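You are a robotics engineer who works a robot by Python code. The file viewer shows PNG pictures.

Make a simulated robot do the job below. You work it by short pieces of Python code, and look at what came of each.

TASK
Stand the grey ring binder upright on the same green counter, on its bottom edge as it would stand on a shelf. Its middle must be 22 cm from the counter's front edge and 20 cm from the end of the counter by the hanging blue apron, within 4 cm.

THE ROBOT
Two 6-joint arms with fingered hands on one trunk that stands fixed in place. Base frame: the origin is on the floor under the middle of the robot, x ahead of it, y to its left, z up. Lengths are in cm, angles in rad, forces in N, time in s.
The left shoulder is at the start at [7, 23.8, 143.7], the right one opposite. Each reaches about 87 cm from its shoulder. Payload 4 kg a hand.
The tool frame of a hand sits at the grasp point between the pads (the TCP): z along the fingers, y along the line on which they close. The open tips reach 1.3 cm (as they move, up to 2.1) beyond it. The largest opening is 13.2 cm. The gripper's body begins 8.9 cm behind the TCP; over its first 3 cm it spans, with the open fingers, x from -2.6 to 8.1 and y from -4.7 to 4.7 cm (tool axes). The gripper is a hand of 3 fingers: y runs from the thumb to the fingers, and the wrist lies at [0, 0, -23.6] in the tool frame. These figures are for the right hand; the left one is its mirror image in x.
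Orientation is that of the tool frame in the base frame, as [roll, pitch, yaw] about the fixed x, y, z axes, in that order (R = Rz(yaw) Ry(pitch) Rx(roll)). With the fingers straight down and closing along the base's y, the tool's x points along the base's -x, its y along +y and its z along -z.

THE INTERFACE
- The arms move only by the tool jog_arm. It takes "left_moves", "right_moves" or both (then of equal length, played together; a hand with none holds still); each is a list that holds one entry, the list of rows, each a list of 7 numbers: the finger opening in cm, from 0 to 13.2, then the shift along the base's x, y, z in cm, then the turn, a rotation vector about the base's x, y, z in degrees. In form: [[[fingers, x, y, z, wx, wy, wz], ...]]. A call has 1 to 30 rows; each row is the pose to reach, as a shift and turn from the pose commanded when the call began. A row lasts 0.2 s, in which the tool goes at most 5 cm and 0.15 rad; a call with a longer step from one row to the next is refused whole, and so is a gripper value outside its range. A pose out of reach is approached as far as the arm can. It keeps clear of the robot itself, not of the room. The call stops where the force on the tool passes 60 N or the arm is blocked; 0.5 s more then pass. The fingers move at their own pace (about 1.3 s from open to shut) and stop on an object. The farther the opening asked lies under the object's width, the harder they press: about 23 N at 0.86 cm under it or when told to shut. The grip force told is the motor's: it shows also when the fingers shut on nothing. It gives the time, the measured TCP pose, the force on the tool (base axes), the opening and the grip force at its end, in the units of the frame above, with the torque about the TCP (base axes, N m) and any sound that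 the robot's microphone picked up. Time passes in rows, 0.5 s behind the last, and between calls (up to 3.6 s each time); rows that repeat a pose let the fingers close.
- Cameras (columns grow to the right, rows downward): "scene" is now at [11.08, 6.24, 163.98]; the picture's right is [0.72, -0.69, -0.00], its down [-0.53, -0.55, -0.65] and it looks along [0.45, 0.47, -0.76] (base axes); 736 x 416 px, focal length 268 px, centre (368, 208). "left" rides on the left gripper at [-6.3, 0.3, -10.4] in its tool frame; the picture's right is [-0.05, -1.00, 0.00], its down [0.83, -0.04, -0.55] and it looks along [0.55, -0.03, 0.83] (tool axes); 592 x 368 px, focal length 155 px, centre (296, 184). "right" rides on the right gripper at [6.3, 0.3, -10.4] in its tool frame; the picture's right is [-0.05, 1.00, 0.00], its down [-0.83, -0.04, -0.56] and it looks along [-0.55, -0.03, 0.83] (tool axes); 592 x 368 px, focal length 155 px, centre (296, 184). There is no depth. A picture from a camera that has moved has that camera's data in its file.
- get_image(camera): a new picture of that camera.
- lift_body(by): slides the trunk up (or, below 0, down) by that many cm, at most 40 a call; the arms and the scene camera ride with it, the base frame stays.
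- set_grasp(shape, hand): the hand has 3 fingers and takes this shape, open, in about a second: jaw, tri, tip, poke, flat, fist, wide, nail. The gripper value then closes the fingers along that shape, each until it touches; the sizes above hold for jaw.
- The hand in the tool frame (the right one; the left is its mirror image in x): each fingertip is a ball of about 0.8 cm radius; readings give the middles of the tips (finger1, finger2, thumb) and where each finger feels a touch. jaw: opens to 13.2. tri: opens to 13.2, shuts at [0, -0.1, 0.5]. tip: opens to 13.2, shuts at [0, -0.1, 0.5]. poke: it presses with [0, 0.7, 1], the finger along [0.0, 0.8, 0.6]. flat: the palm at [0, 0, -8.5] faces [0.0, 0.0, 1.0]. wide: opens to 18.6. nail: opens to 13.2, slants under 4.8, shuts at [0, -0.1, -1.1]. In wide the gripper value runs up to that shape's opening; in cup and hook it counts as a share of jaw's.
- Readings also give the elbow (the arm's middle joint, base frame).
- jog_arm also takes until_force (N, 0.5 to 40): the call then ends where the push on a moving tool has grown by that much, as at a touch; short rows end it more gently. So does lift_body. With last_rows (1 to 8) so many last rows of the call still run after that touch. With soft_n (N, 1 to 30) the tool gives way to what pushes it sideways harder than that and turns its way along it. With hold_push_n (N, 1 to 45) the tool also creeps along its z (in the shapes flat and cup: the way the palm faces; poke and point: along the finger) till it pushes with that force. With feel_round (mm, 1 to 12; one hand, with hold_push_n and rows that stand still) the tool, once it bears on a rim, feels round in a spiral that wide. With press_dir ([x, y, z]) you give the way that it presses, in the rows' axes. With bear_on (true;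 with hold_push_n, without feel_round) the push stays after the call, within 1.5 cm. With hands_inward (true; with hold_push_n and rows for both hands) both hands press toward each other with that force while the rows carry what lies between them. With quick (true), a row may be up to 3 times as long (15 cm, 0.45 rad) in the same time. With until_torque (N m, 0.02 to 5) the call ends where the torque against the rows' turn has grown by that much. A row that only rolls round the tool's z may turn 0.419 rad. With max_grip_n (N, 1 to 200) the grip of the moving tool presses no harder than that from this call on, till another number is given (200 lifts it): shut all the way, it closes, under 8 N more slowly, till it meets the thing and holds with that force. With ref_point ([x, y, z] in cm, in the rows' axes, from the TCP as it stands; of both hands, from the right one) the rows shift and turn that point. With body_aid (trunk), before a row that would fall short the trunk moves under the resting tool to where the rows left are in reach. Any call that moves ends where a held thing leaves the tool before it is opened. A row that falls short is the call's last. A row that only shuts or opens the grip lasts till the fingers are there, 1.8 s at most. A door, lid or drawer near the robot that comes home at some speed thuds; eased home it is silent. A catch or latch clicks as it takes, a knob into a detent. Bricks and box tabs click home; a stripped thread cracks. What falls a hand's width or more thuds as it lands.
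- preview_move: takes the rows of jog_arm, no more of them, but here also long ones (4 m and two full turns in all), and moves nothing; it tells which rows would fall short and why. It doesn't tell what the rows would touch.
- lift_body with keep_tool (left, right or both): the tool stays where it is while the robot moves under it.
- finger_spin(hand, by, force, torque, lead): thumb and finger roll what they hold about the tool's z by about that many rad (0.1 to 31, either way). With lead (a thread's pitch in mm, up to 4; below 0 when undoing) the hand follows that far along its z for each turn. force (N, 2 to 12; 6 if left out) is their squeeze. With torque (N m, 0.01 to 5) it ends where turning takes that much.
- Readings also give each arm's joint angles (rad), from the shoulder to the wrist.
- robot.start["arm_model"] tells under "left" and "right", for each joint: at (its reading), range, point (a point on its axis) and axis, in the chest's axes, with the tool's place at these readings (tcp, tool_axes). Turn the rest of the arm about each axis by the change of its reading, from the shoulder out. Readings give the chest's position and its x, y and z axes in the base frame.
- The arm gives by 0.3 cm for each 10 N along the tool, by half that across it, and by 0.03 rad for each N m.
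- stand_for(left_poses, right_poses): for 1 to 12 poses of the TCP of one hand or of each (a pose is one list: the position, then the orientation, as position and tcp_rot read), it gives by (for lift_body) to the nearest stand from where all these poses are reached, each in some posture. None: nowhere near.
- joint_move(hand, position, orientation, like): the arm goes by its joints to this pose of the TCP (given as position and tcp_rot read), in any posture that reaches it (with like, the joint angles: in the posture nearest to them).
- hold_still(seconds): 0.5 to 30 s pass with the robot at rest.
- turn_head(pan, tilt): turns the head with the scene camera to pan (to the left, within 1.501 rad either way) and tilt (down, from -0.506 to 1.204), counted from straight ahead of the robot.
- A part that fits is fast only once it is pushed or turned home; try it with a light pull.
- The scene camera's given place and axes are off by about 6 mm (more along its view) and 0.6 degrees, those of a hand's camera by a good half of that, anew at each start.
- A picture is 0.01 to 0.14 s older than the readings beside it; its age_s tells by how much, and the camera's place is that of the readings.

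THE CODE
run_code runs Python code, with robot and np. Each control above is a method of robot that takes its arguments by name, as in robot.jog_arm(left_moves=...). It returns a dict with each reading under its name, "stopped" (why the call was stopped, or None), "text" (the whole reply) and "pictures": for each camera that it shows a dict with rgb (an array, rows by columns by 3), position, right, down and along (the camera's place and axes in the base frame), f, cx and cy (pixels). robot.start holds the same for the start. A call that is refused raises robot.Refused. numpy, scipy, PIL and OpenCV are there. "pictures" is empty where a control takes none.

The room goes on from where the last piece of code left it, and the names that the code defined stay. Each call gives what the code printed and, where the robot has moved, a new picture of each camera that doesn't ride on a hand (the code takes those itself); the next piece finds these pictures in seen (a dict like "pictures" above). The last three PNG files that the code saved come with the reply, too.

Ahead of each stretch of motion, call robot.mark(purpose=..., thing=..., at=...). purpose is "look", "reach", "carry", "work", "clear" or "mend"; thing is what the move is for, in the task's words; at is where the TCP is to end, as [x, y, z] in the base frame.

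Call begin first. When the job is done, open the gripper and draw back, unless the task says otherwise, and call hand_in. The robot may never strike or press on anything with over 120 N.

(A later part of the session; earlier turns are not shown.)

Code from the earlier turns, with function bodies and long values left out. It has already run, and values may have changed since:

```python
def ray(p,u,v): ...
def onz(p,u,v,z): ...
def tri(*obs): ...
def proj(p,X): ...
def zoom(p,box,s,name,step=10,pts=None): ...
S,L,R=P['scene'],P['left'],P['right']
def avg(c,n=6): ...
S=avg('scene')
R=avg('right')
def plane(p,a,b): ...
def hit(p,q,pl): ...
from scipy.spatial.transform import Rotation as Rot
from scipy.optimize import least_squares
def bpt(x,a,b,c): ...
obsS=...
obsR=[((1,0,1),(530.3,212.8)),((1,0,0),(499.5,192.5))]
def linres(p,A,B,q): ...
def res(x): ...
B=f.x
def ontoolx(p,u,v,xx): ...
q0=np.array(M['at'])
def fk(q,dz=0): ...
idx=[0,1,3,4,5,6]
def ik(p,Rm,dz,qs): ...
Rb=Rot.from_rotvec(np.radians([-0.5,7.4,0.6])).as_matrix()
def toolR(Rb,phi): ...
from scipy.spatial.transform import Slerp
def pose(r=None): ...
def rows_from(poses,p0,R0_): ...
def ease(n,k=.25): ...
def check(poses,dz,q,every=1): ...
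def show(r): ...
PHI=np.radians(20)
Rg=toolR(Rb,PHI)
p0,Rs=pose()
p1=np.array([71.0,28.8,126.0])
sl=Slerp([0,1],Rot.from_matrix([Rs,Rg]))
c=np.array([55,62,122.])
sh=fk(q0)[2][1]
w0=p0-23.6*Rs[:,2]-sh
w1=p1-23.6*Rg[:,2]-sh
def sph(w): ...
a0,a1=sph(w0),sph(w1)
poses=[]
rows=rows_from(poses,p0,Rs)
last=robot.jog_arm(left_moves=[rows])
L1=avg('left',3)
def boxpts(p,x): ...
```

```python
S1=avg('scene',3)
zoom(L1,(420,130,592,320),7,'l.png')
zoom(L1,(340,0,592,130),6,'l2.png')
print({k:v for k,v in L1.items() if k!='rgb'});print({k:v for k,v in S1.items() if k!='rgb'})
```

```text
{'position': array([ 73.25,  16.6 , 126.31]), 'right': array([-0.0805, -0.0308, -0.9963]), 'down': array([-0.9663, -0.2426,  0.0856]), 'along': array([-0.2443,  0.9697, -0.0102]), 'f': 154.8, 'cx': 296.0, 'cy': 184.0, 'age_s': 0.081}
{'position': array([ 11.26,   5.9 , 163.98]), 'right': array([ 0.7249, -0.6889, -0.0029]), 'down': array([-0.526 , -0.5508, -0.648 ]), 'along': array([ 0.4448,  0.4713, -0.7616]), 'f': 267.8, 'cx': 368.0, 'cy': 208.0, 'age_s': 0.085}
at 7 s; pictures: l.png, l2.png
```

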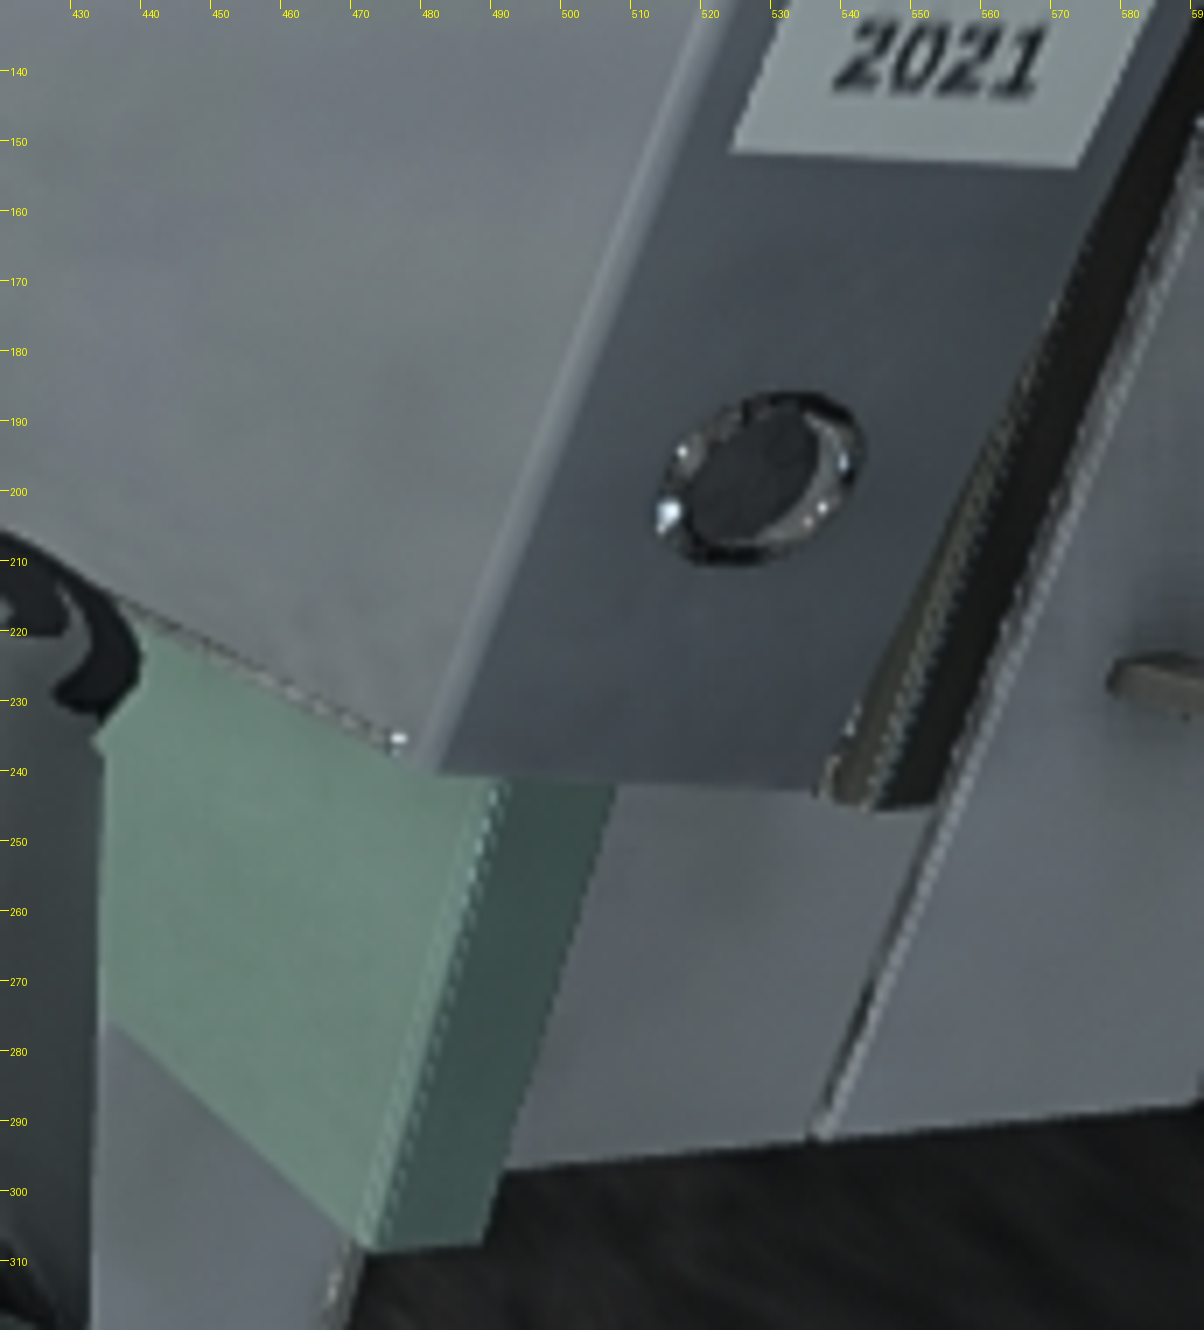

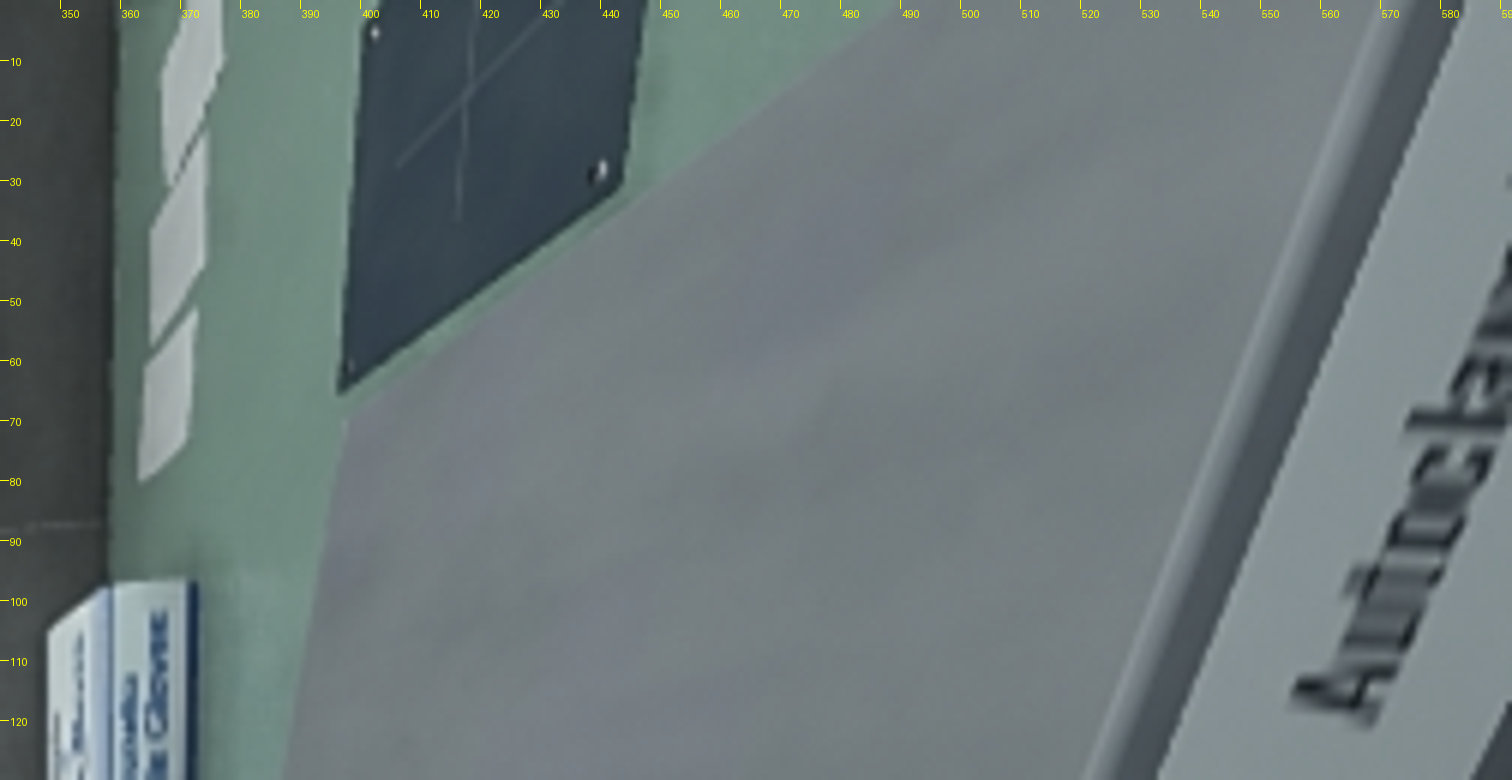

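```python
print('corner',tri((S,345.4,259.5),(L1,473,308.3)),'nst',tri((S,415,210.4),(L1,480.5,240.3)),'nsb',tri((S,410.8,226),(L1,537,243)),'fot',tri((S,408.5,141.7),(L1,397.7,69.5)))
def adj(p,e):
    Rc=np.c_[p['right'],p['down'],p['along']];q=dict(p)
    q['position']=np.array(p['position'])+Rc@e[:3];Rn=Rc@Rot.from_rotvec(np.radians(e[3:])).as_matrix()
    q['right'],q['down'],q['along']=Rn.T;return q
cams={'S':(S,0),'L':(L,1),'L1':(L1,1),'R':(R,2)}
# unknowns: binder 9, cams 18, counter (x_end,y_front,z,y_back), free points
bobs=[('S',k,q) for k,q in obsS]+[('R',k,q) for k,q in obsR]+[('L1',(0,0,1),(480.3,240.3)),('L1',(0,0,0),(537,243)),('L1',(1,1,1),(397.7,69.5))]
lobs=[('R',(1,0,1),(.5,0,1),(592,171)),('R',(1,0,0),(.5,0,0),(592,109.5)),('L1',(0,0,1),(.8,0,1),(571.5,0)),('L1',(0,0,0),(.5,0,0),(590.5,130)),('L1',(0,1,1),(1,1,1),(386.5,130)),('L1',(1,0,1),(1,1,1),(490,0)),('L1',(0,0,1),(0,1,1),(437,215.8))]
free={'lab1':[('S',(433,208.5)),('R',(583,123.5)),('L1',(573.7,154))],'mat1':[('S',(444.8,139.4)),('R',(527,237.5))],'mat2':[('S',(428,151.3)),('R',(557,212)),('L1',(443.8,30.5))],'mat3':[('S',(397.3,139.1)),('L1',(396,65.8))],'yel':[('S',(473.3,148.7)),('R',(485,245.3))],'glv':[('S',(335.5,149)),('L1',(372.5,149))]}
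cobs=[('S',0,(345.4,259.5)),('L',0,(569,72.3)),('L1',0,(473,308.3)),('S',1,(251.4,166.6)),('L',1,(138.5,45))]
eobs=[('S',(398.5,217.5)),('S',(461,167.5)),('S',(483.5,148.3)),('R',(513.5,202.3)),('R',(460,258)),('L1',(492,242))]
def solve():
    names=list(free)
    x0=np.r_[B[:9],np.zeros(18),35,41.6,89.6,103,np.concatenate([tri(*[(cams[c][0],*q) for c,q in free[n]])[0] for n in names])]
    def res(x):
        C={k:adj(p,x[9+6*i:15+6*i]) for k,(p,i) in cams.items()};r=[]
        for c,k,q in bobs:r+=list(proj(C[c],bpt(x,*k))-q)
        for c,k1,k2,q in lobs:r.append(linres(C[c],bpt(x,*k1),bpt(x,*k2),q))
        xe,yf,z,yb=x[27:31]
        for c,k,q in cobs:r+=list(proj(C[c],[xe,yb if k else yf,z])-q)
        for c,q in eobs:r.append(linres(C[c],[60,yf,z],[100,yf,z],q))
        for j,n in enumerate(names):
            for c,q in free[n]:r+=list(proj(C[c],x[31+3*j:34+3*j])-q)
        r=list(np.array(r)/.7)
        r+=list(x[9:15]/[.5,.5,.8,.5,.5,.5])+list(x[15:27]/.3)
        return r
    f=least_squares(res,x0,loss='soft_l1',f_scale=2);return f
f=solve();X=f.x
def rep(X):
    print('dims',X[6:9].round(2),'rot',np.degrees(X[3:6]).round(2),'counter',X[27:31].round(2));print(X[9:27].reshape(3,6).round(2))
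    for k in [(0,0,0),(1,0,0),(1,1,0),(0,1,0),(0,0,1),(1,0,1),(.5,0,.5),(.5,.5,.5)]:print(k,bpt(X,*k).round(1))
rep(X);print(np.round(f.fun,1));print(X[31:].reshape(-1,3).round(1))
```

```text
corner (array([35.03, 41.93, 89.14]), [0.09, 0.09]) nst (array([ 58.07,  34.87, 100.65]), [0.26, 0.26]) nsb (array([57.28, 34.55, 93.23]), [0.0, 0.0]) fot (array([90.85, 64.72, 94.64]), [0.6, 0.6])
dims [31.86 28.81  7.5 ] rot [-2.83  6.72 -0.25] counter [ 35.23  41.55  89.72 102.87]
[[-0.08 -0.24 -1.05  0.13  0.29 -0.04]
 [ 0.07  0.19 -0.01  0.03 -0.08  0.16]
 [-0.08  0.14  0.17  0.06  0.13 -0.25]]
(0, 0, 0) [57.4 34.2 94. ]
(1, 0, 0) [89.1 33.9 90.3]
(1, 1, 0) [89.1 62.7 88.9]
(0, 1, 0) [57.5 62.9 92.6]
(0, 0, 1) [ 58.3  34.5 101.4]
(1, 0, 1) [90.  34.3 97.7]
(0.5, 0, 0.5) [73.7 34.2 95.9]
(0.5, 0.5, 0.5) [73.7 48.6 95.1]
[ -0.6  -1.1   1.4   0.3   1.   -0.4  -0.7  -1.4  -0.2   0.3   0.6   0.5
   0.5   1.6  -0.3   0.7  -0.9   0.5   1.1  -0.2  -0.6  -0.9  -0.4   1.3
  -0.3  -0.    0.1   0.1  -1.1   0.8   1.5   0.2  -0.   -0.   -0.1   1.1
   1.   -0.1   0.2   0.   -0.2   0.6   0.7  -0.6  -0.5  -0.1   1.6  -0.1
   0.2  -0.1   0.6  -0.1   0.3  -0.1   0.1  -0.    0.1  -2.3   0.9   1.9
  -3.3  -0.1 -14.1   0.1  -0.9   0.5   0.3   0.2  -0.4   0.   -0.4  -0.
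   0.7  -0.6  -0.3  -0.2  -0.5  -1.3   0.3   0.6  -0.1   0.2   0.6  -0.
   0.1  -0.3   0.5  -0.3   0.5   0.6   0.2   0.4  -0.8]
[[ 69.3  34.   93.5]
 [110.3  57.6  90.3]
 [ 97.2  58.1  89.7]
 [ 95.2  73.9  89.8]
 [113.3  44.3  90.8]
 [ 68.5  87.3  89.9]]
at 7 s; pictures: none, as the robot has not moved
```

```python
free.pop('mat2')
f=solve();X=f.x;rep(X);print(np.round(f.fun,1))
Rp=pose()
print([ (Rp[0]+Rp[1]@np.array(t)).round(1) for t in last['left_fingertips']])
```

```text
dims [31.96 28.8   7.49] rot [-2.76  6.95  0.15] counter [ 35.27  41.44  89.62 102.84]
[[-0.12 -0.2  -1.18  0.14  0.38 -0.12]
 [ 0.18  0.01 -0.07 -0.26 -0.13  0.13]
 [-0.04  0.03  0.03  0.03 -0.12 -0.01]]
(0, 0, 0) [57.6 34.  94. ]
(1, 0, 0) [89.3 34.  90.2]
(1, 1, 0) [89.1 62.8 88.8]
(0, 1, 0) [57.4 62.8 92.6]
(0, 0, 1) [ 58.5  34.4 101.4]
(1, 0, 1) [90.2 34.4 97.6]
(0.5, 0, 0.5) [73.9 34.2 95.8]
(0.5, 0.5, 0.5) [73.8 48.6 95.1]
[-0.2 -1.2  0.8  0.3  0.4 -0.2 -0.8 -1.3  0.   0.2 -0.1  0.4  0.3  1.7
  0.2  0.4 -0.1  0.2  1.  -0.3 -0.7 -0.7 -0.1  0.7 -0.1  0.1 -0.2 -0.1
 -1.  -0.2  1.5  0.1  0.2 -0.  -0.1  0.7  0.6 -0.2  0.2  0.  -0.1  0.4
  0.5 -0.8 -0.7  0.2  1.3 -0.3  0.2  0.2  0.1  0.1 -0.1 -0.   0.  -0.
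  0.   0.1 -0.7  0.4  0.2  0.2 -0.4  0.  -0.4 -0.   0.8 -0.7 -0.3 -0.2
 -0.4 -1.5  0.3  0.8 -0.2  0.6  0.  -0.2 -0.9 -0.4  0.4 -0.1  0.1  0.1
  0.1 -0.4 -0. ]
[array([ 73.1,  28.7, 132.4]), array([ 70.9,  29.4, 132.9]), array([ 70.2,  28.8, 119.5])]
at 7 s; pictures: none, as the robot has not moved
```

```python
robot.mark(purpose="reach",thing="grey ring binder",at=[71,28.6,96])
last=robot.lift_body(by=-30.2);show(last)
L2=avg('left',3);S2=avg('scene',3)
L2a=adj(L2,X[15:21]);S2a=adj(S2,X[9:15])
zoom(L2,(0,0,592,368),2,'l.png',step=50,pts=boxpts(L2a,X))
zoom(S2,(300,20,520,200),6,'s.png',pts=boxpts(S2a,X))
```

```text
stopped None
t 11.2
left_position [70.86, 28.44, 96.07]
left_tcp_rot [1.628, -0.116, 2.795]
left_force [0.0, 0.6, -0.1]
left_wrist_torque [0.0, 0.01, 0.02]
left_finger_gap 11.6
left_finger_force 0.0
left_shape jaw
left_fingertips [[-1.25, 6.46, 0.53], [1.14, 6.65, 0.48], [-0.03, -6.75, 0.43]]
left_joint angles [0.848, -0.323, 0.0, 0.85, -1.71, -1.454, 1.3]
left_elbow [31.79, 13.55, 95.8]
chest position [0.51, 0.05, 113.58]
at 11 s; pictures: scene, l.png, s.png
```

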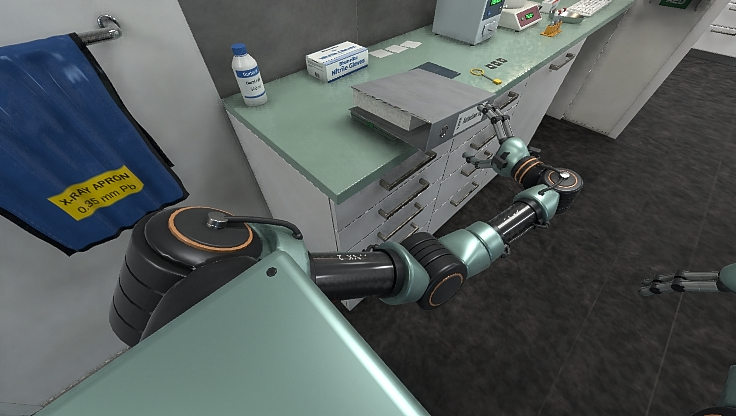

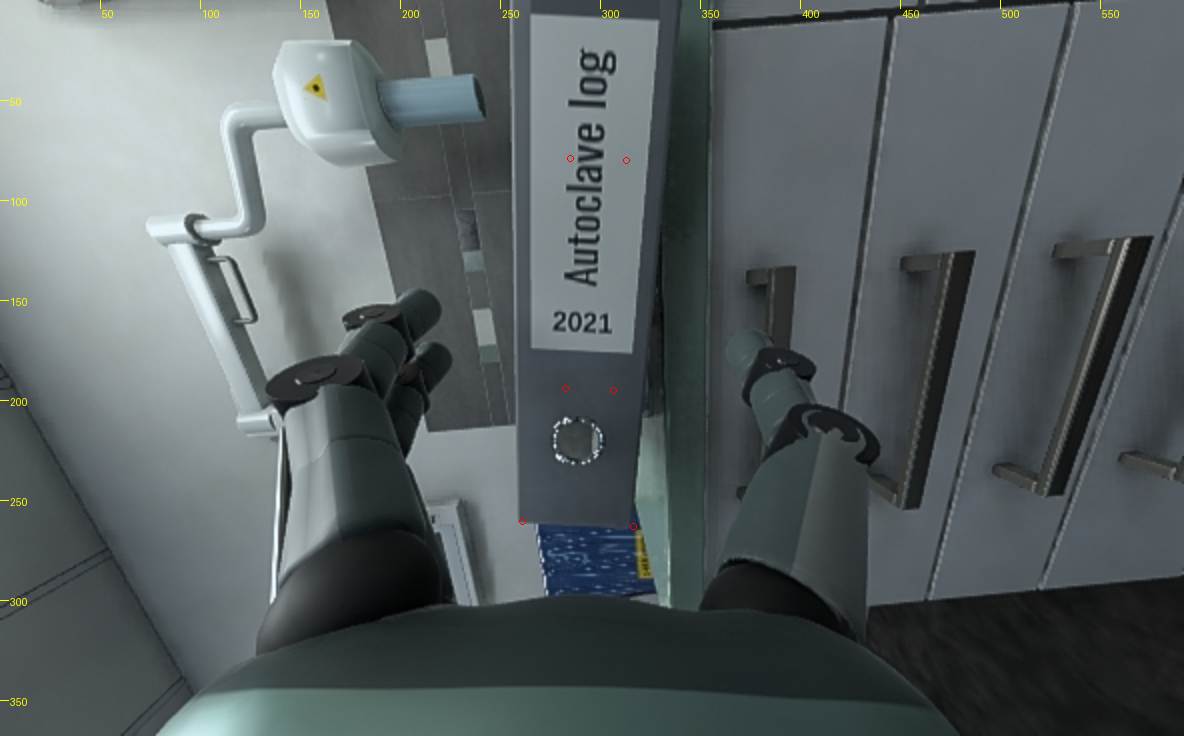

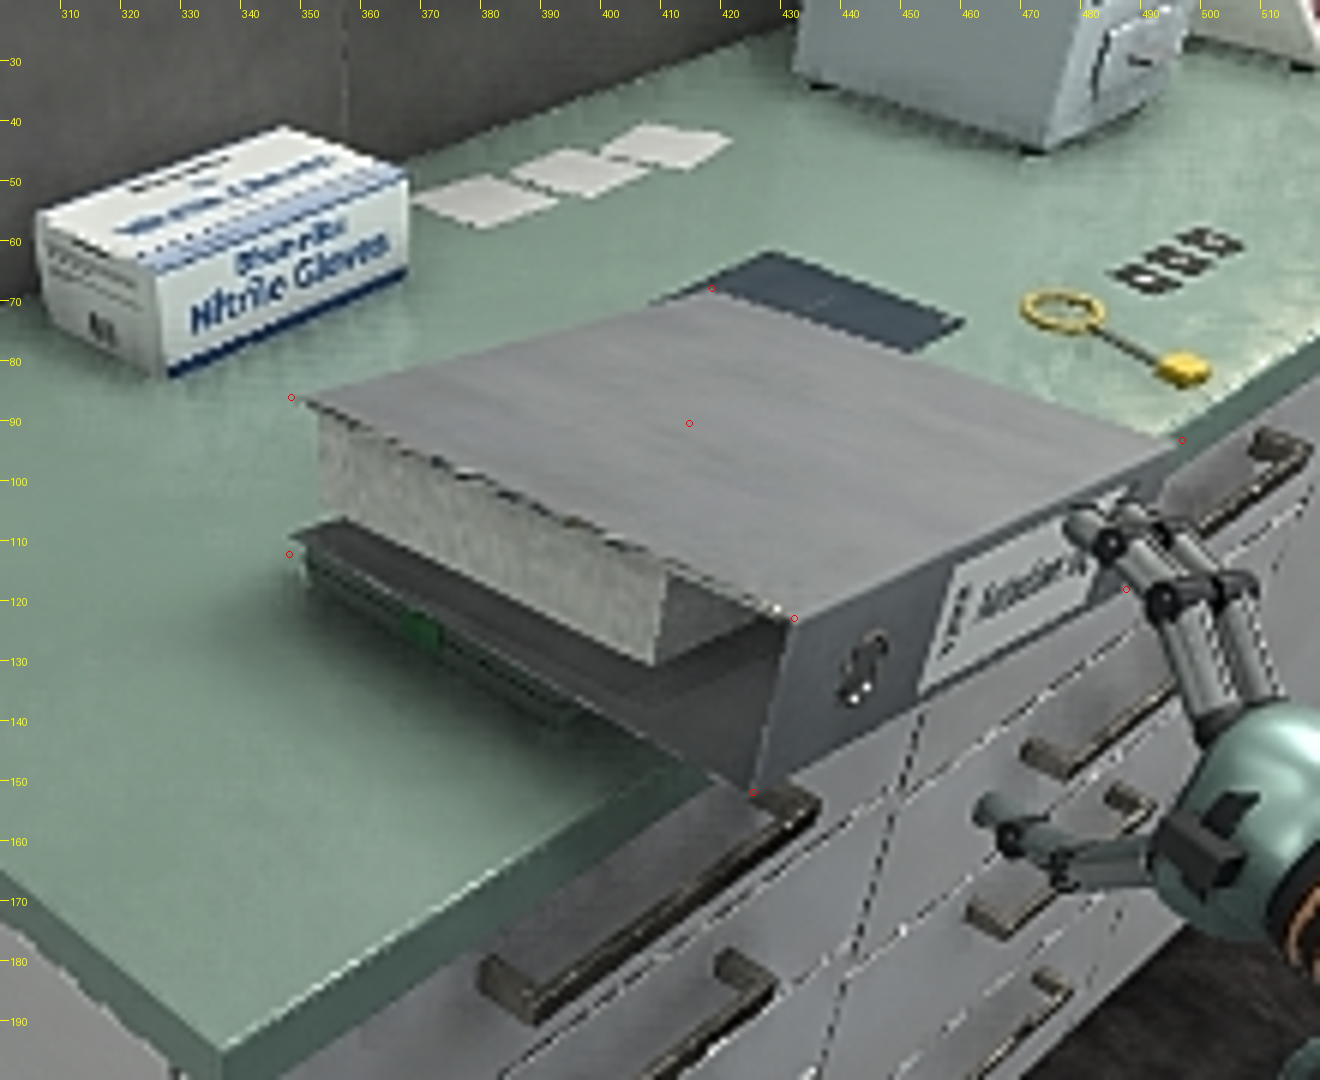

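```python
def bright(p,lo=5,hi=130,g=.65):
    q=dict(p);q['rgb']=(255*np.clip((p['rgb'].astype(float)-lo)/(hi-lo),0,1)**g).astype(np.uint8);return q
S2=avg('scene',10);L2=avg('left',8)
zoom(bright(S2),(340,95,440,160),15,'s.png',step=5)
zoom(bright(L2),(290,60,370,300),6,'l.png')
S2a=adj(S2,X[9:15]);L2a=adj(L2,X[15:21])
for q in [(392,141.5),(351,116.5),(397,139),(371,128)]:print(q,onz(S2a,*q,89.6).round(1))
```

```text
(392, 141.5) [59.5 46.7 89.6]
(351, 116.5) [59.8 64.5 89.6]
(397, 139) [61.5 46.5 89.6]
(371, 128) [59.9 55.6 89.6]
at 11 s; pictures: s.png, l.png
```

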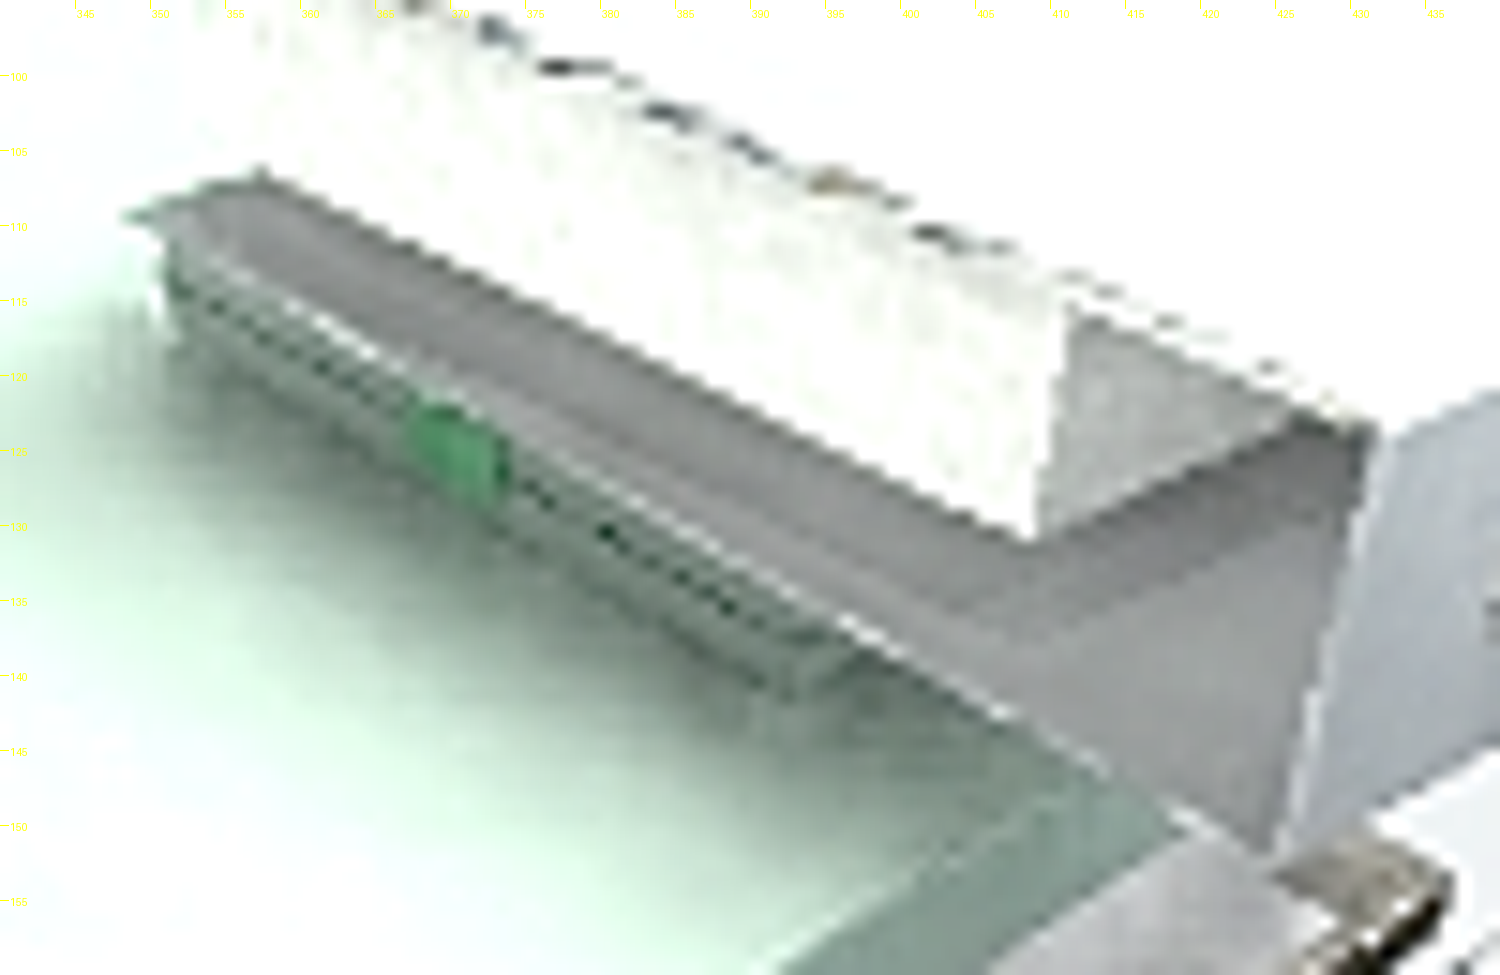

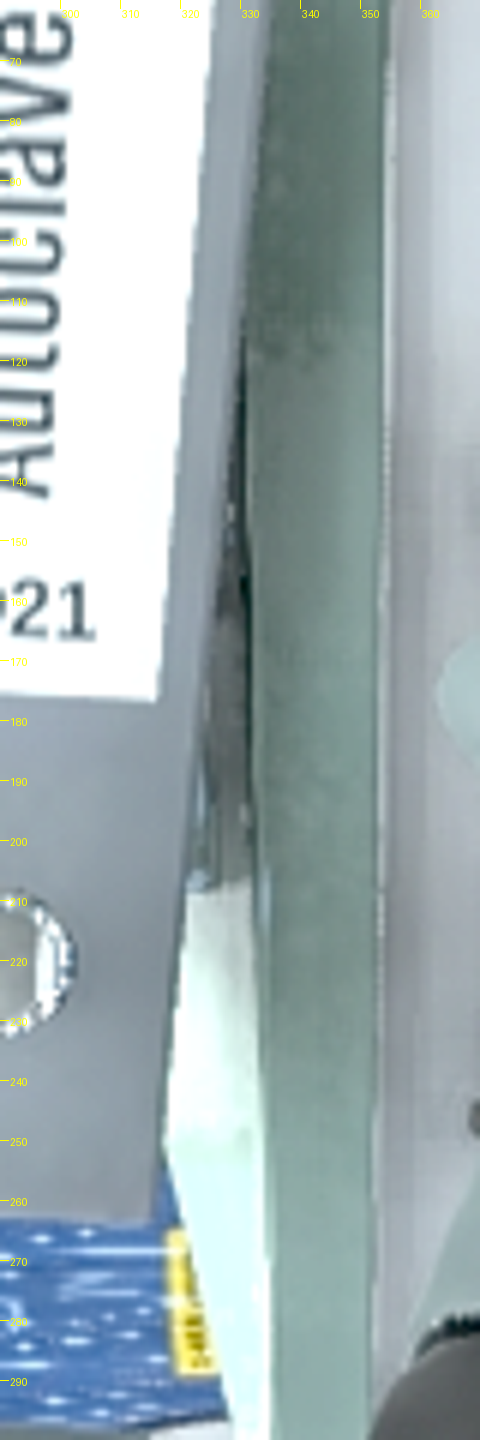

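```python
cams['S2']=(S2,0);cams['L2']=(L2,1)
bobs+=[('S2',(0,0,1),(432,123.2)),('S2',(0,0,0),(425,152.3)),('S2',(1,0,1),(496.3,93.5)),('L2',(0,0,1),(259,261.5)),('L2',(0,0,0),(315,263.3))]
lobs+=[('L2',(0,0,1),(.8,0,1),(255.3,0)),('L2',(0,0,0),(.8,0,0),(335,60)),('L2',(0,0,0),(.8,0,0),(325.3,170))]
cobs+=[('S2',0,(337.3,194.5))]
eobs+=[('S2',(412,148)),('L2',(332,200)),('L2',(335,290))]
bobs_all=list(bobs);lobs_all=list(lobs)
free['nob']=[('S',(352.8,182.6)),('S2',(348,109.3))]
free['not']=[('S',(353.9,169.3)),('S2',(349.3,86.3))]
free['fot']=[('S',(408.5,141.7)),('L1',(397.7,69.5)),('S2',(418.5,68.5))]
free['lab1'].append(('L2',(316.3,176.8)))
bobs=[o for o in bobs_all if o[1][1]==0];lobs=[o for o in lobs_all if o[1][1]==0 and o[2][1]==0]
f=solve();X=f.x;rep(X);print(np.round(f.fun,1));print(dict(zip(free,X[31:].reshape(-1,3).round(1).tolist())))
S2a=adj(S2,X[9:15]);L2a=adj(L2,X[15:21])
for q in [(392.5,141.5),(351.5,117.5),(397,139.3)]:print(q,onz(S2a,*q,X[29]).round(1))
print(tri((S2a,392.5,141.5),(L2a,331.5,206.5)))
```

```text
dims [31.95 23.9   7.62] rot [-2.23  7.32  0.41] counter [ 35.2   41.18  89.67 102.68]
[[ 0.15 -0.29 -1.34  0.01  0.26 -0.05]
 [ 0.34  0.12 -0.11 -0.32 -0.1   0.13]
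 [-0.09 -0.02  0.05  0.04 -0.14 -0.08]]
(0, 0, 0) [57.5 33.9 94. ]
(1, 0, 0) [89.1 34.  89.9]
(1, 1, 0) [88.9 57.9 89. ]
(0, 1, 0) [57.2 57.7 93.1]
(0, 0, 1) [ 58.4  34.2 101.5]
(1, 0, 1) [90.1 34.3 97.5]
(0.5, 0, 0.5) [73.8 34.1 95.7]
(0.5, 0.5, 0.5) [73.7 46.  95.3]
[ 0.  -1.3  0.4  0.3 -0.2  0.4 -0.9  0.6 -0.1  0.3 -0.4 -0.4  0.4  0.1
 -0.7 -0.1  0.5 -0.1  0.3  0.4  0.3  0.1  0.2 -0.4  1.4  0.8 -0.4  0.4
  0.1 -0.1 -0.4  0.6  1.   0.5  0.4  0.  -0.   0.4  1.4  0.   0.2 -0.
 -0.3 -0.1  0.1  0.2  0.4 -0.8 -0.4  0.4  1.2  2.3 -1.2  0.  -0.5  0.2
  0.2  0.2  0.1 -0.2  0.   0.1 -0.   0.  -0.   0.   0.1 -0.6  0.4  0.2
  0.2 -0.4  0.  -0.4 -0.   1.  -0.8 -0.4 -0.1  0.   0.1 -0.   0.1 -0.
 -0.1  0.   0.2 -0.   0.1  0.  -0.1 -0.1  0.3 -0.6 -1.7  0.   0.5 -0.1
  1.1  0.4 -0.4 -1.1 -0.3  0.4 -0.3 -0.1  0.2  0.1 -0.5 -0.3]
{'lab1': [69.3, 33.8, 93.4], 'mat1': [110.6, 57.5, 90.0], 'mat3': [94.7, 73.2, 90.1], 'yel': [113.7, 44.1, 90.6], 'glv': [68.2, 86.8, 90.0], 'nob': [57.5, 62.7, 93.6], 'not': [57.7, 61.9, 100.7], 'fot': [90.0, 63.1, 96.0]}
(392.5, 141.5) [59.6 46.4 89.7]
(351.5, 117.5) [59.5 63.7 89.7]
(397, 139.3) [61.3 46.2 89.7]
(array([60.03, 46.72, 88.88]), [0.31, 0.31])
at 11 s; pictures: none, as the robot has not moved
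```

```python
Rb=Rot.from_rotvec(np.radians([-1.0,7.3,0.4])).as_matrix()
sp=np.array([73.8,34.1,95.72]);D=5.2
Rg=toolR(Rb,PHI);g=sp+D*Rb[:,1]-0.2*Rb[:,0]
p0,Rs=pose();sl=Slerp([0,1],Rot.from_matrix([Rs,Rg]))
poses=[(11.6-1.4*s,p0+(g-p0)*s+np.array([0,0,(g-p0)[2]])*(min(1,2*s)-s),sl(min(1,2*s)).as_matrix()) for s in ease(10)]
rows=rows_from(poses,p0,Rs)
pv=robot.preview_move(left_moves=[rows])['text'];print(g,pv)
if 'every row' in pv:
    robot.mark(purpose="reach",thing="grey ring binder",at=g.tolist())
    last=robot.jog_arm(left_moves=[rows],until_force=6);print(last['text'])
    L3=avg('left',3);S3=avg('scene',3)
    zoom(L3,(0,0,592,368),2,'l.png',step=50)
    zoom(S3,(400,70,560,200),8,'s.png')
```

```text
[73.5596497  39.2979122  95.65722661] every row is in reach
left fingertips at the last pose, as now bent (base frame): [[75.7, 39.5, 101.9], [73.4, 40.3, 102.2], [72.8, 39.7, 88.9]]
t: 16.3
left_position: [73.52, 39.38, 95.62]
left_tcp_rot: [1.628, -0.116, 2.795]
left_force: [-0.3, -1.4, 0.3]
left_wrist_torque: [0.0, 0.01, 0.04]
left_finger_gap: 10.32
left_finger_force: 0.1
left_shape: jaw
left_fingertips: [[-1.22, 5.89, 0.52], [1.19, 5.94, 0.51], [-0.03, -6.05, 0.37]]
left_touch: [-, [1.27, 4.08, -6.12], -]
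left_joint angles: [0.897, -0.119, 0.0, 0.799, -1.555, -1.325, 1.311]
left_elbow: [33.94, 20.04, 95.88]
right_position: [65.62, -23.76, 85.87]
right_tcp_rot: [-3.141, -0.001, -3.14]
right_force: [1.1, -0.7, 0.5]
right_wrist_torque: [0.0, 0.01, 0.01]
right_finger_gap: 13.17
right_finger_force: 0.1
right_shape: jaw
right_fingertips: [[1.21, 7.35, 0.48], [-1.21, 7.55, 0.57], [-0.02, -7.46, 0.34]]
right_joint angles: [0.998, 0.0, 0.0, 1.021, -0.002, -2.018, -1.573]
right_elbow: [35.33, -23.78, 98.9]
left joints allow a turn about the tool's z of: [4.189, -1.571]
trunk travel left (down, up): [-58.1, 35.9]
chest position: [0.51, 0.02, 113.57]
chest axes: [[1.0, -0.0002, -0.0035], [0.0002, 1.0, 0.0006], [0.0035, -0.0006, 1.0]]
head pan, tilt: [0.812, 0.864]
at 16 s; pictures: scene, l.png, s.png
```

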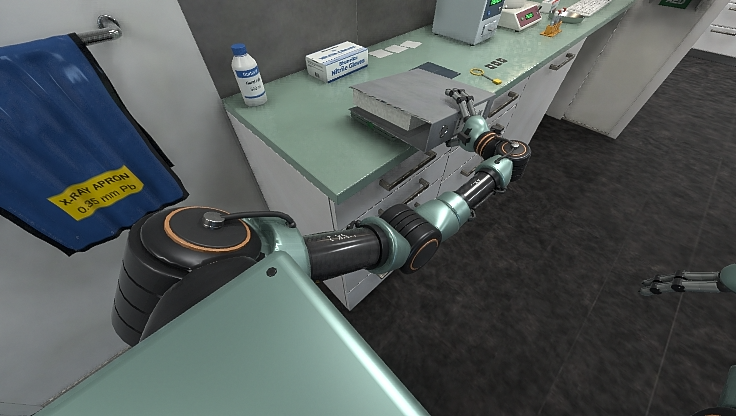

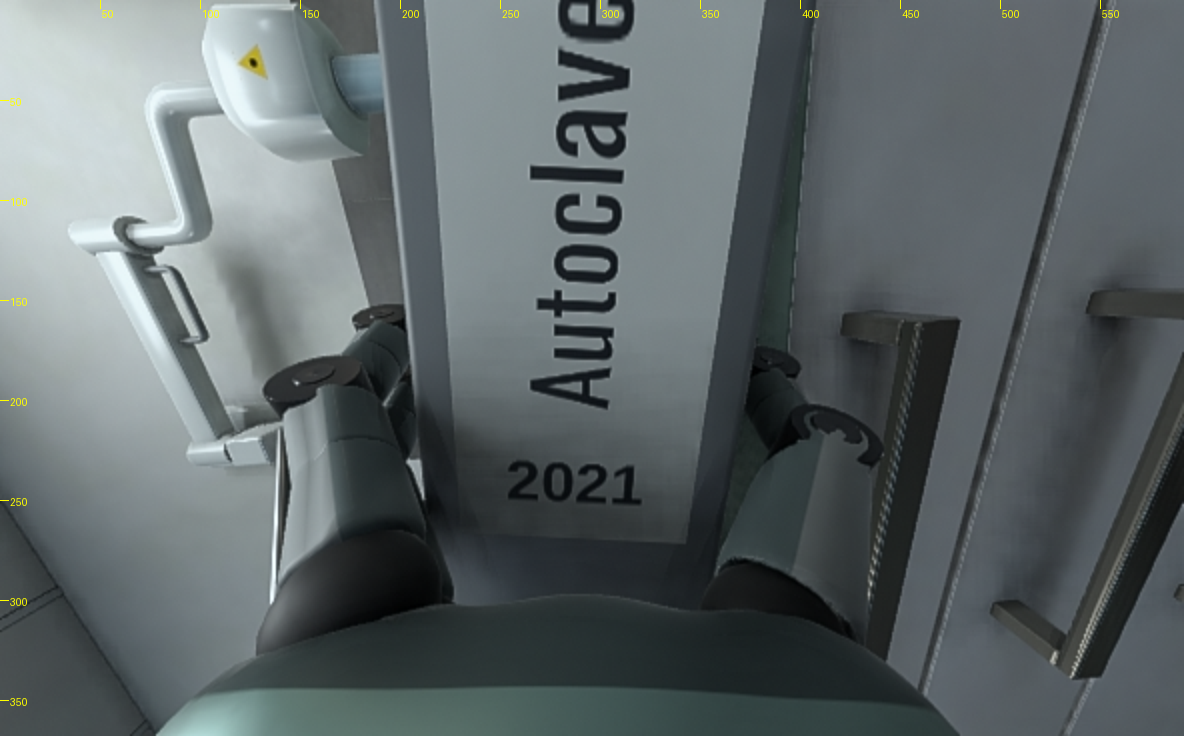

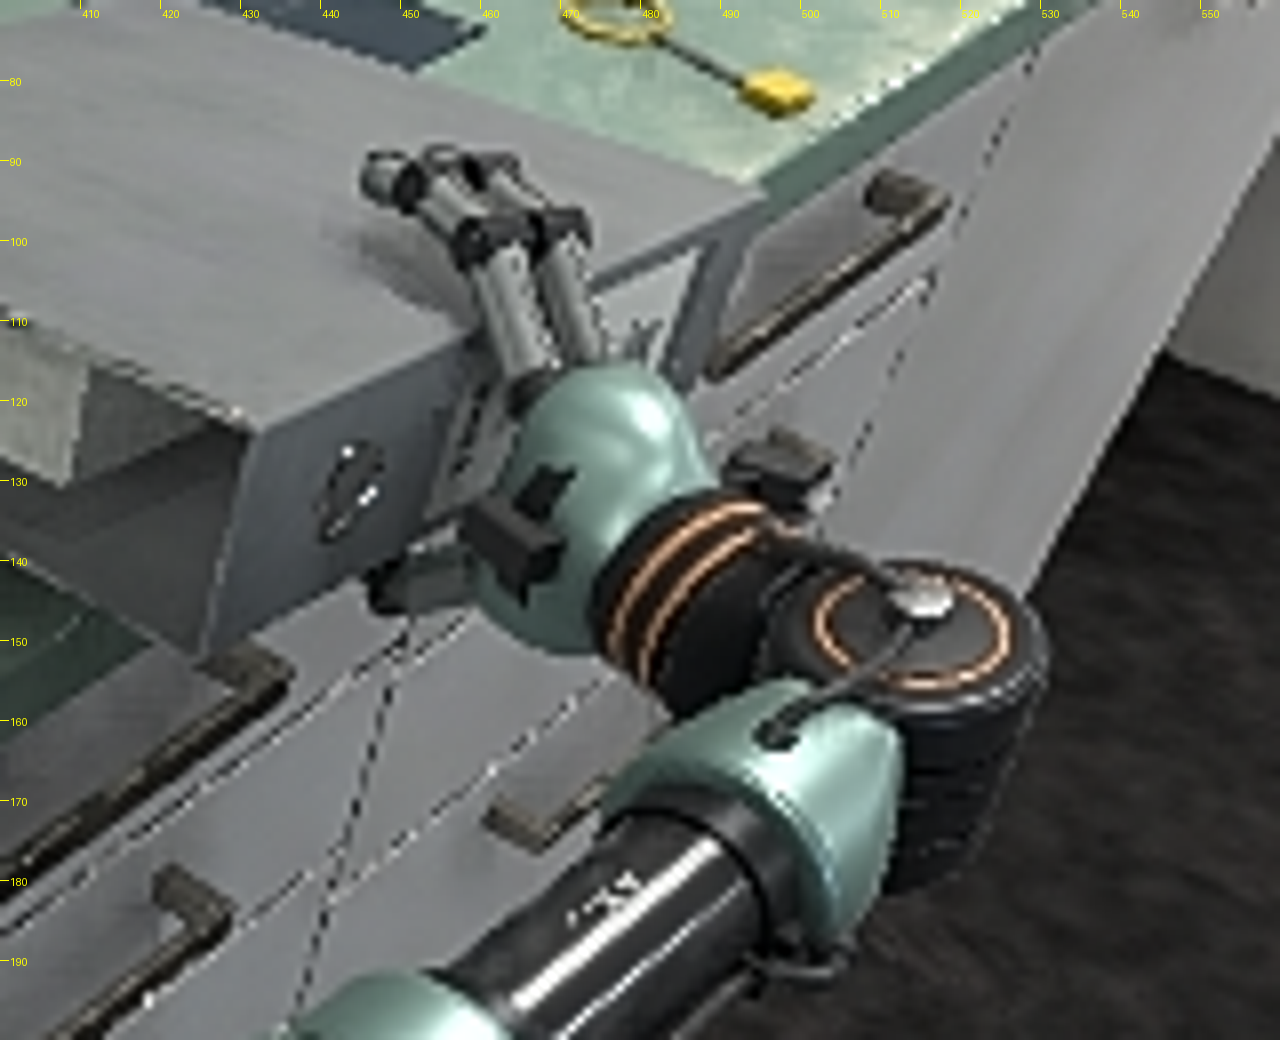

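```python
robot.mark(purpose="reach",thing="grey ring binder",at=[73.5,39.35,95.85])
rows=[[8.5,0,-0.05,0.2,0,0,0]]+[[0,0,-0.05,0.2,0,0,0]]*4
last=robot.jog_arm(left_moves=[rows]);show(last)
L4=avg('left',3);S4=avg('scene',3)
zoom(L4,(0,0,592,368),2,'l.png',step=50)
zoom(S4,(330,50,540,190),7,'s.png')
```

```text
stopped None
t 18.6
left_position [73.5, 39.41, 95.95]
left_tcp_rot [1.629, -0.114, 2.798]
left_force [0.2, 0.2, 2.2]
left_mean force [0.14, -0.16, 2.56]
left_wrist_torque [-0.12, -0.03, 0.05]
left_finger_gap 6.98
left_finger_force 23.0
left_shape jaw
left_fingertips [[-1.26, 4.26, 0.56], [1.23, 4.28, 0.59], [-0.02, -4.39, 0.42]]
left_touch [[-1.15, 3.67, 0.44], [1.39, 3.9, -6.23], [-0.09, -3.86, 0.45]]
left_joint angles [0.902, -0.119, 0.0, 0.801, -1.552, -1.326, 1.306]
left_elbow [33.56, 19.88, 96.19]
left joints allow a turn about the tool's z of [4.189, -1.571]
chest position [0.51, 0.06, 113.57]
at 19 s; pictures: scene, l.png, s.png
```

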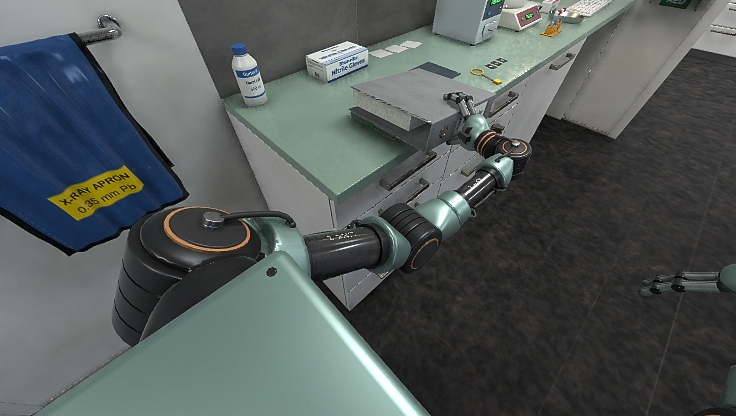

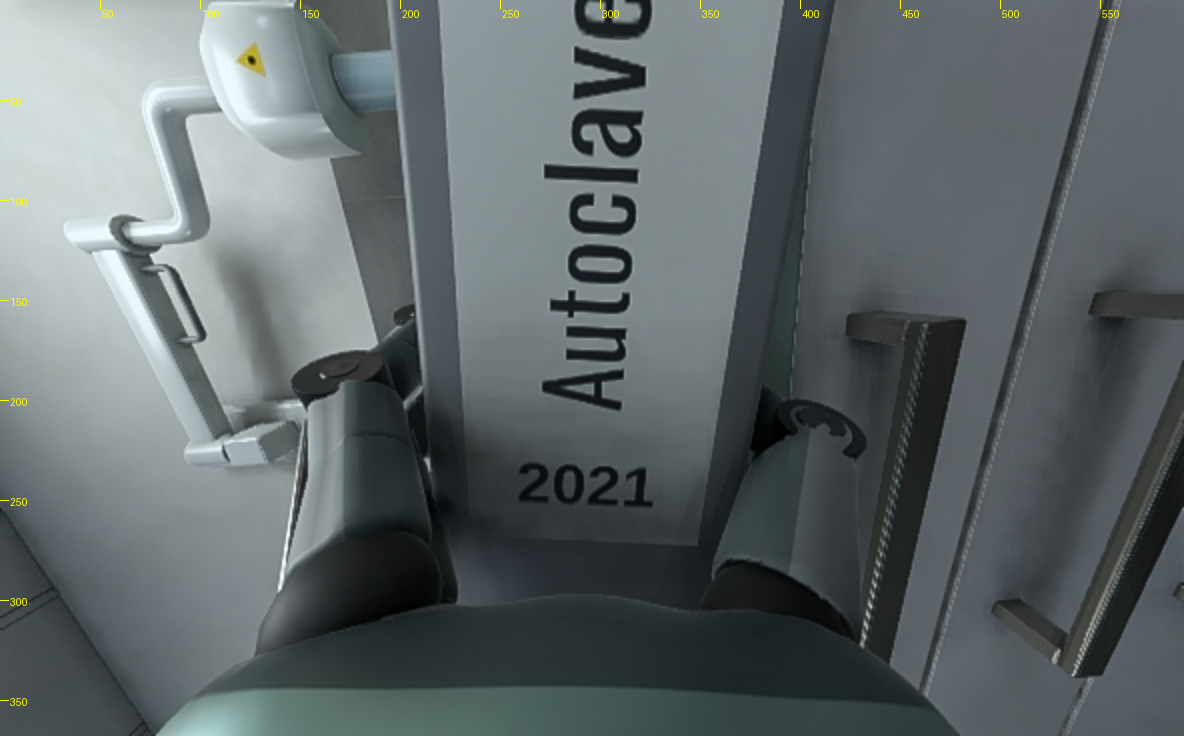

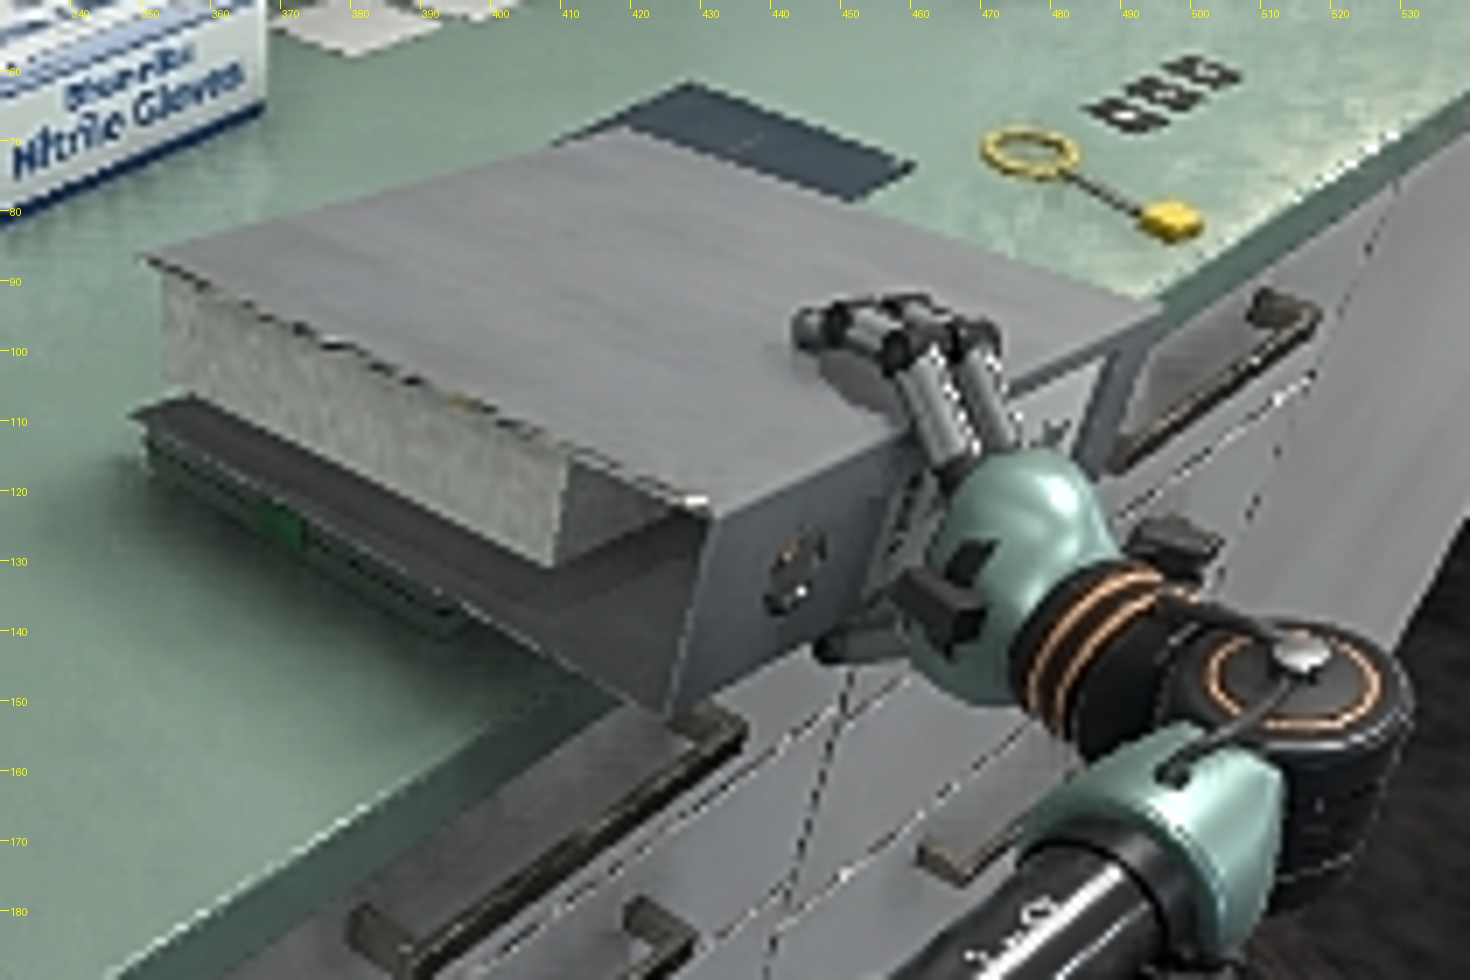

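```python
pg,Rg_m=pose()
# binder frame in the tool frame at the grasp
Ob=np.array([57.5,33.95,94.0]);Rb0=Rb.copy()
tb=Rg_m.T@(Ob-pg);Rtb=Rg_m.T@Rb0
robot.mark(purpose="carry",thing="grey ring binder",at=[73.3,39.4,100.7])
rows=[[0,-0.2*s,0,4.8*s,0,-7.3*s,0] for s in ease(8,.35)]
rows+= [rows[-1]]*2
last=robot.jog_arm(left_moves=[rows]);show(last)
L5=avg('left',3);S5=avg('scene',3)
def bcorners(p,Rm,tb_=None,Rtb_=None):
    tb_=tb if tb_ is None else tb_;Rtb_=Rtb if Rtb_ is None else Rtb_
    return {(a,b,c):p+Rm@(tb_+Rtb_@np.array([a*31.95,b*28.6,c*7.55])) for a in (0,1) for b in (0,1) for c in (0,1)}
bc=bcorners(*pose())
zoom(L5,(0,0,592,368),2,'l.png',step=50)
zoom(S5,(330,30,540,190),7,'s.png',pts=[proj(adj(S5,X[9:15]),v) for v in bc.values()])
```

```text
stopped None
t 21.5
left_position [73.45, 39.41, 100.57]
left_tcp_rot [1.583, 0.004, 2.801]
left_force [0.1, -0.7, -11.1]
left_mean force [0.04, 0.19, -10.46]
left_wrist_torque [-0.82, 0.29, 0.03]
left_finger_gap 6.98
left_finger_force 23.2
left_shape jaw
left_fingertips [[-1.19, 3.84, 0.61], [1.2, 4.06, 0.57], [0.05, -4.9, 0.43]]
left_touch [[-1.15, 3.37, 0.52], [1.22, 3.53, 0.55], [0.03, -4.33, 0.47]]
left_joint angles [0.901, -0.127, 0.0, 0.923, -1.576, -1.321, 1.314]
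left_elbow [33.9, 19.48, 96.11]
left joints allow a turn about the tool's z of [4.189, -1.571]
chest position [0.69, 0.13, 113.63]
at 22 s; pictures: scene, l.png, s.png
```

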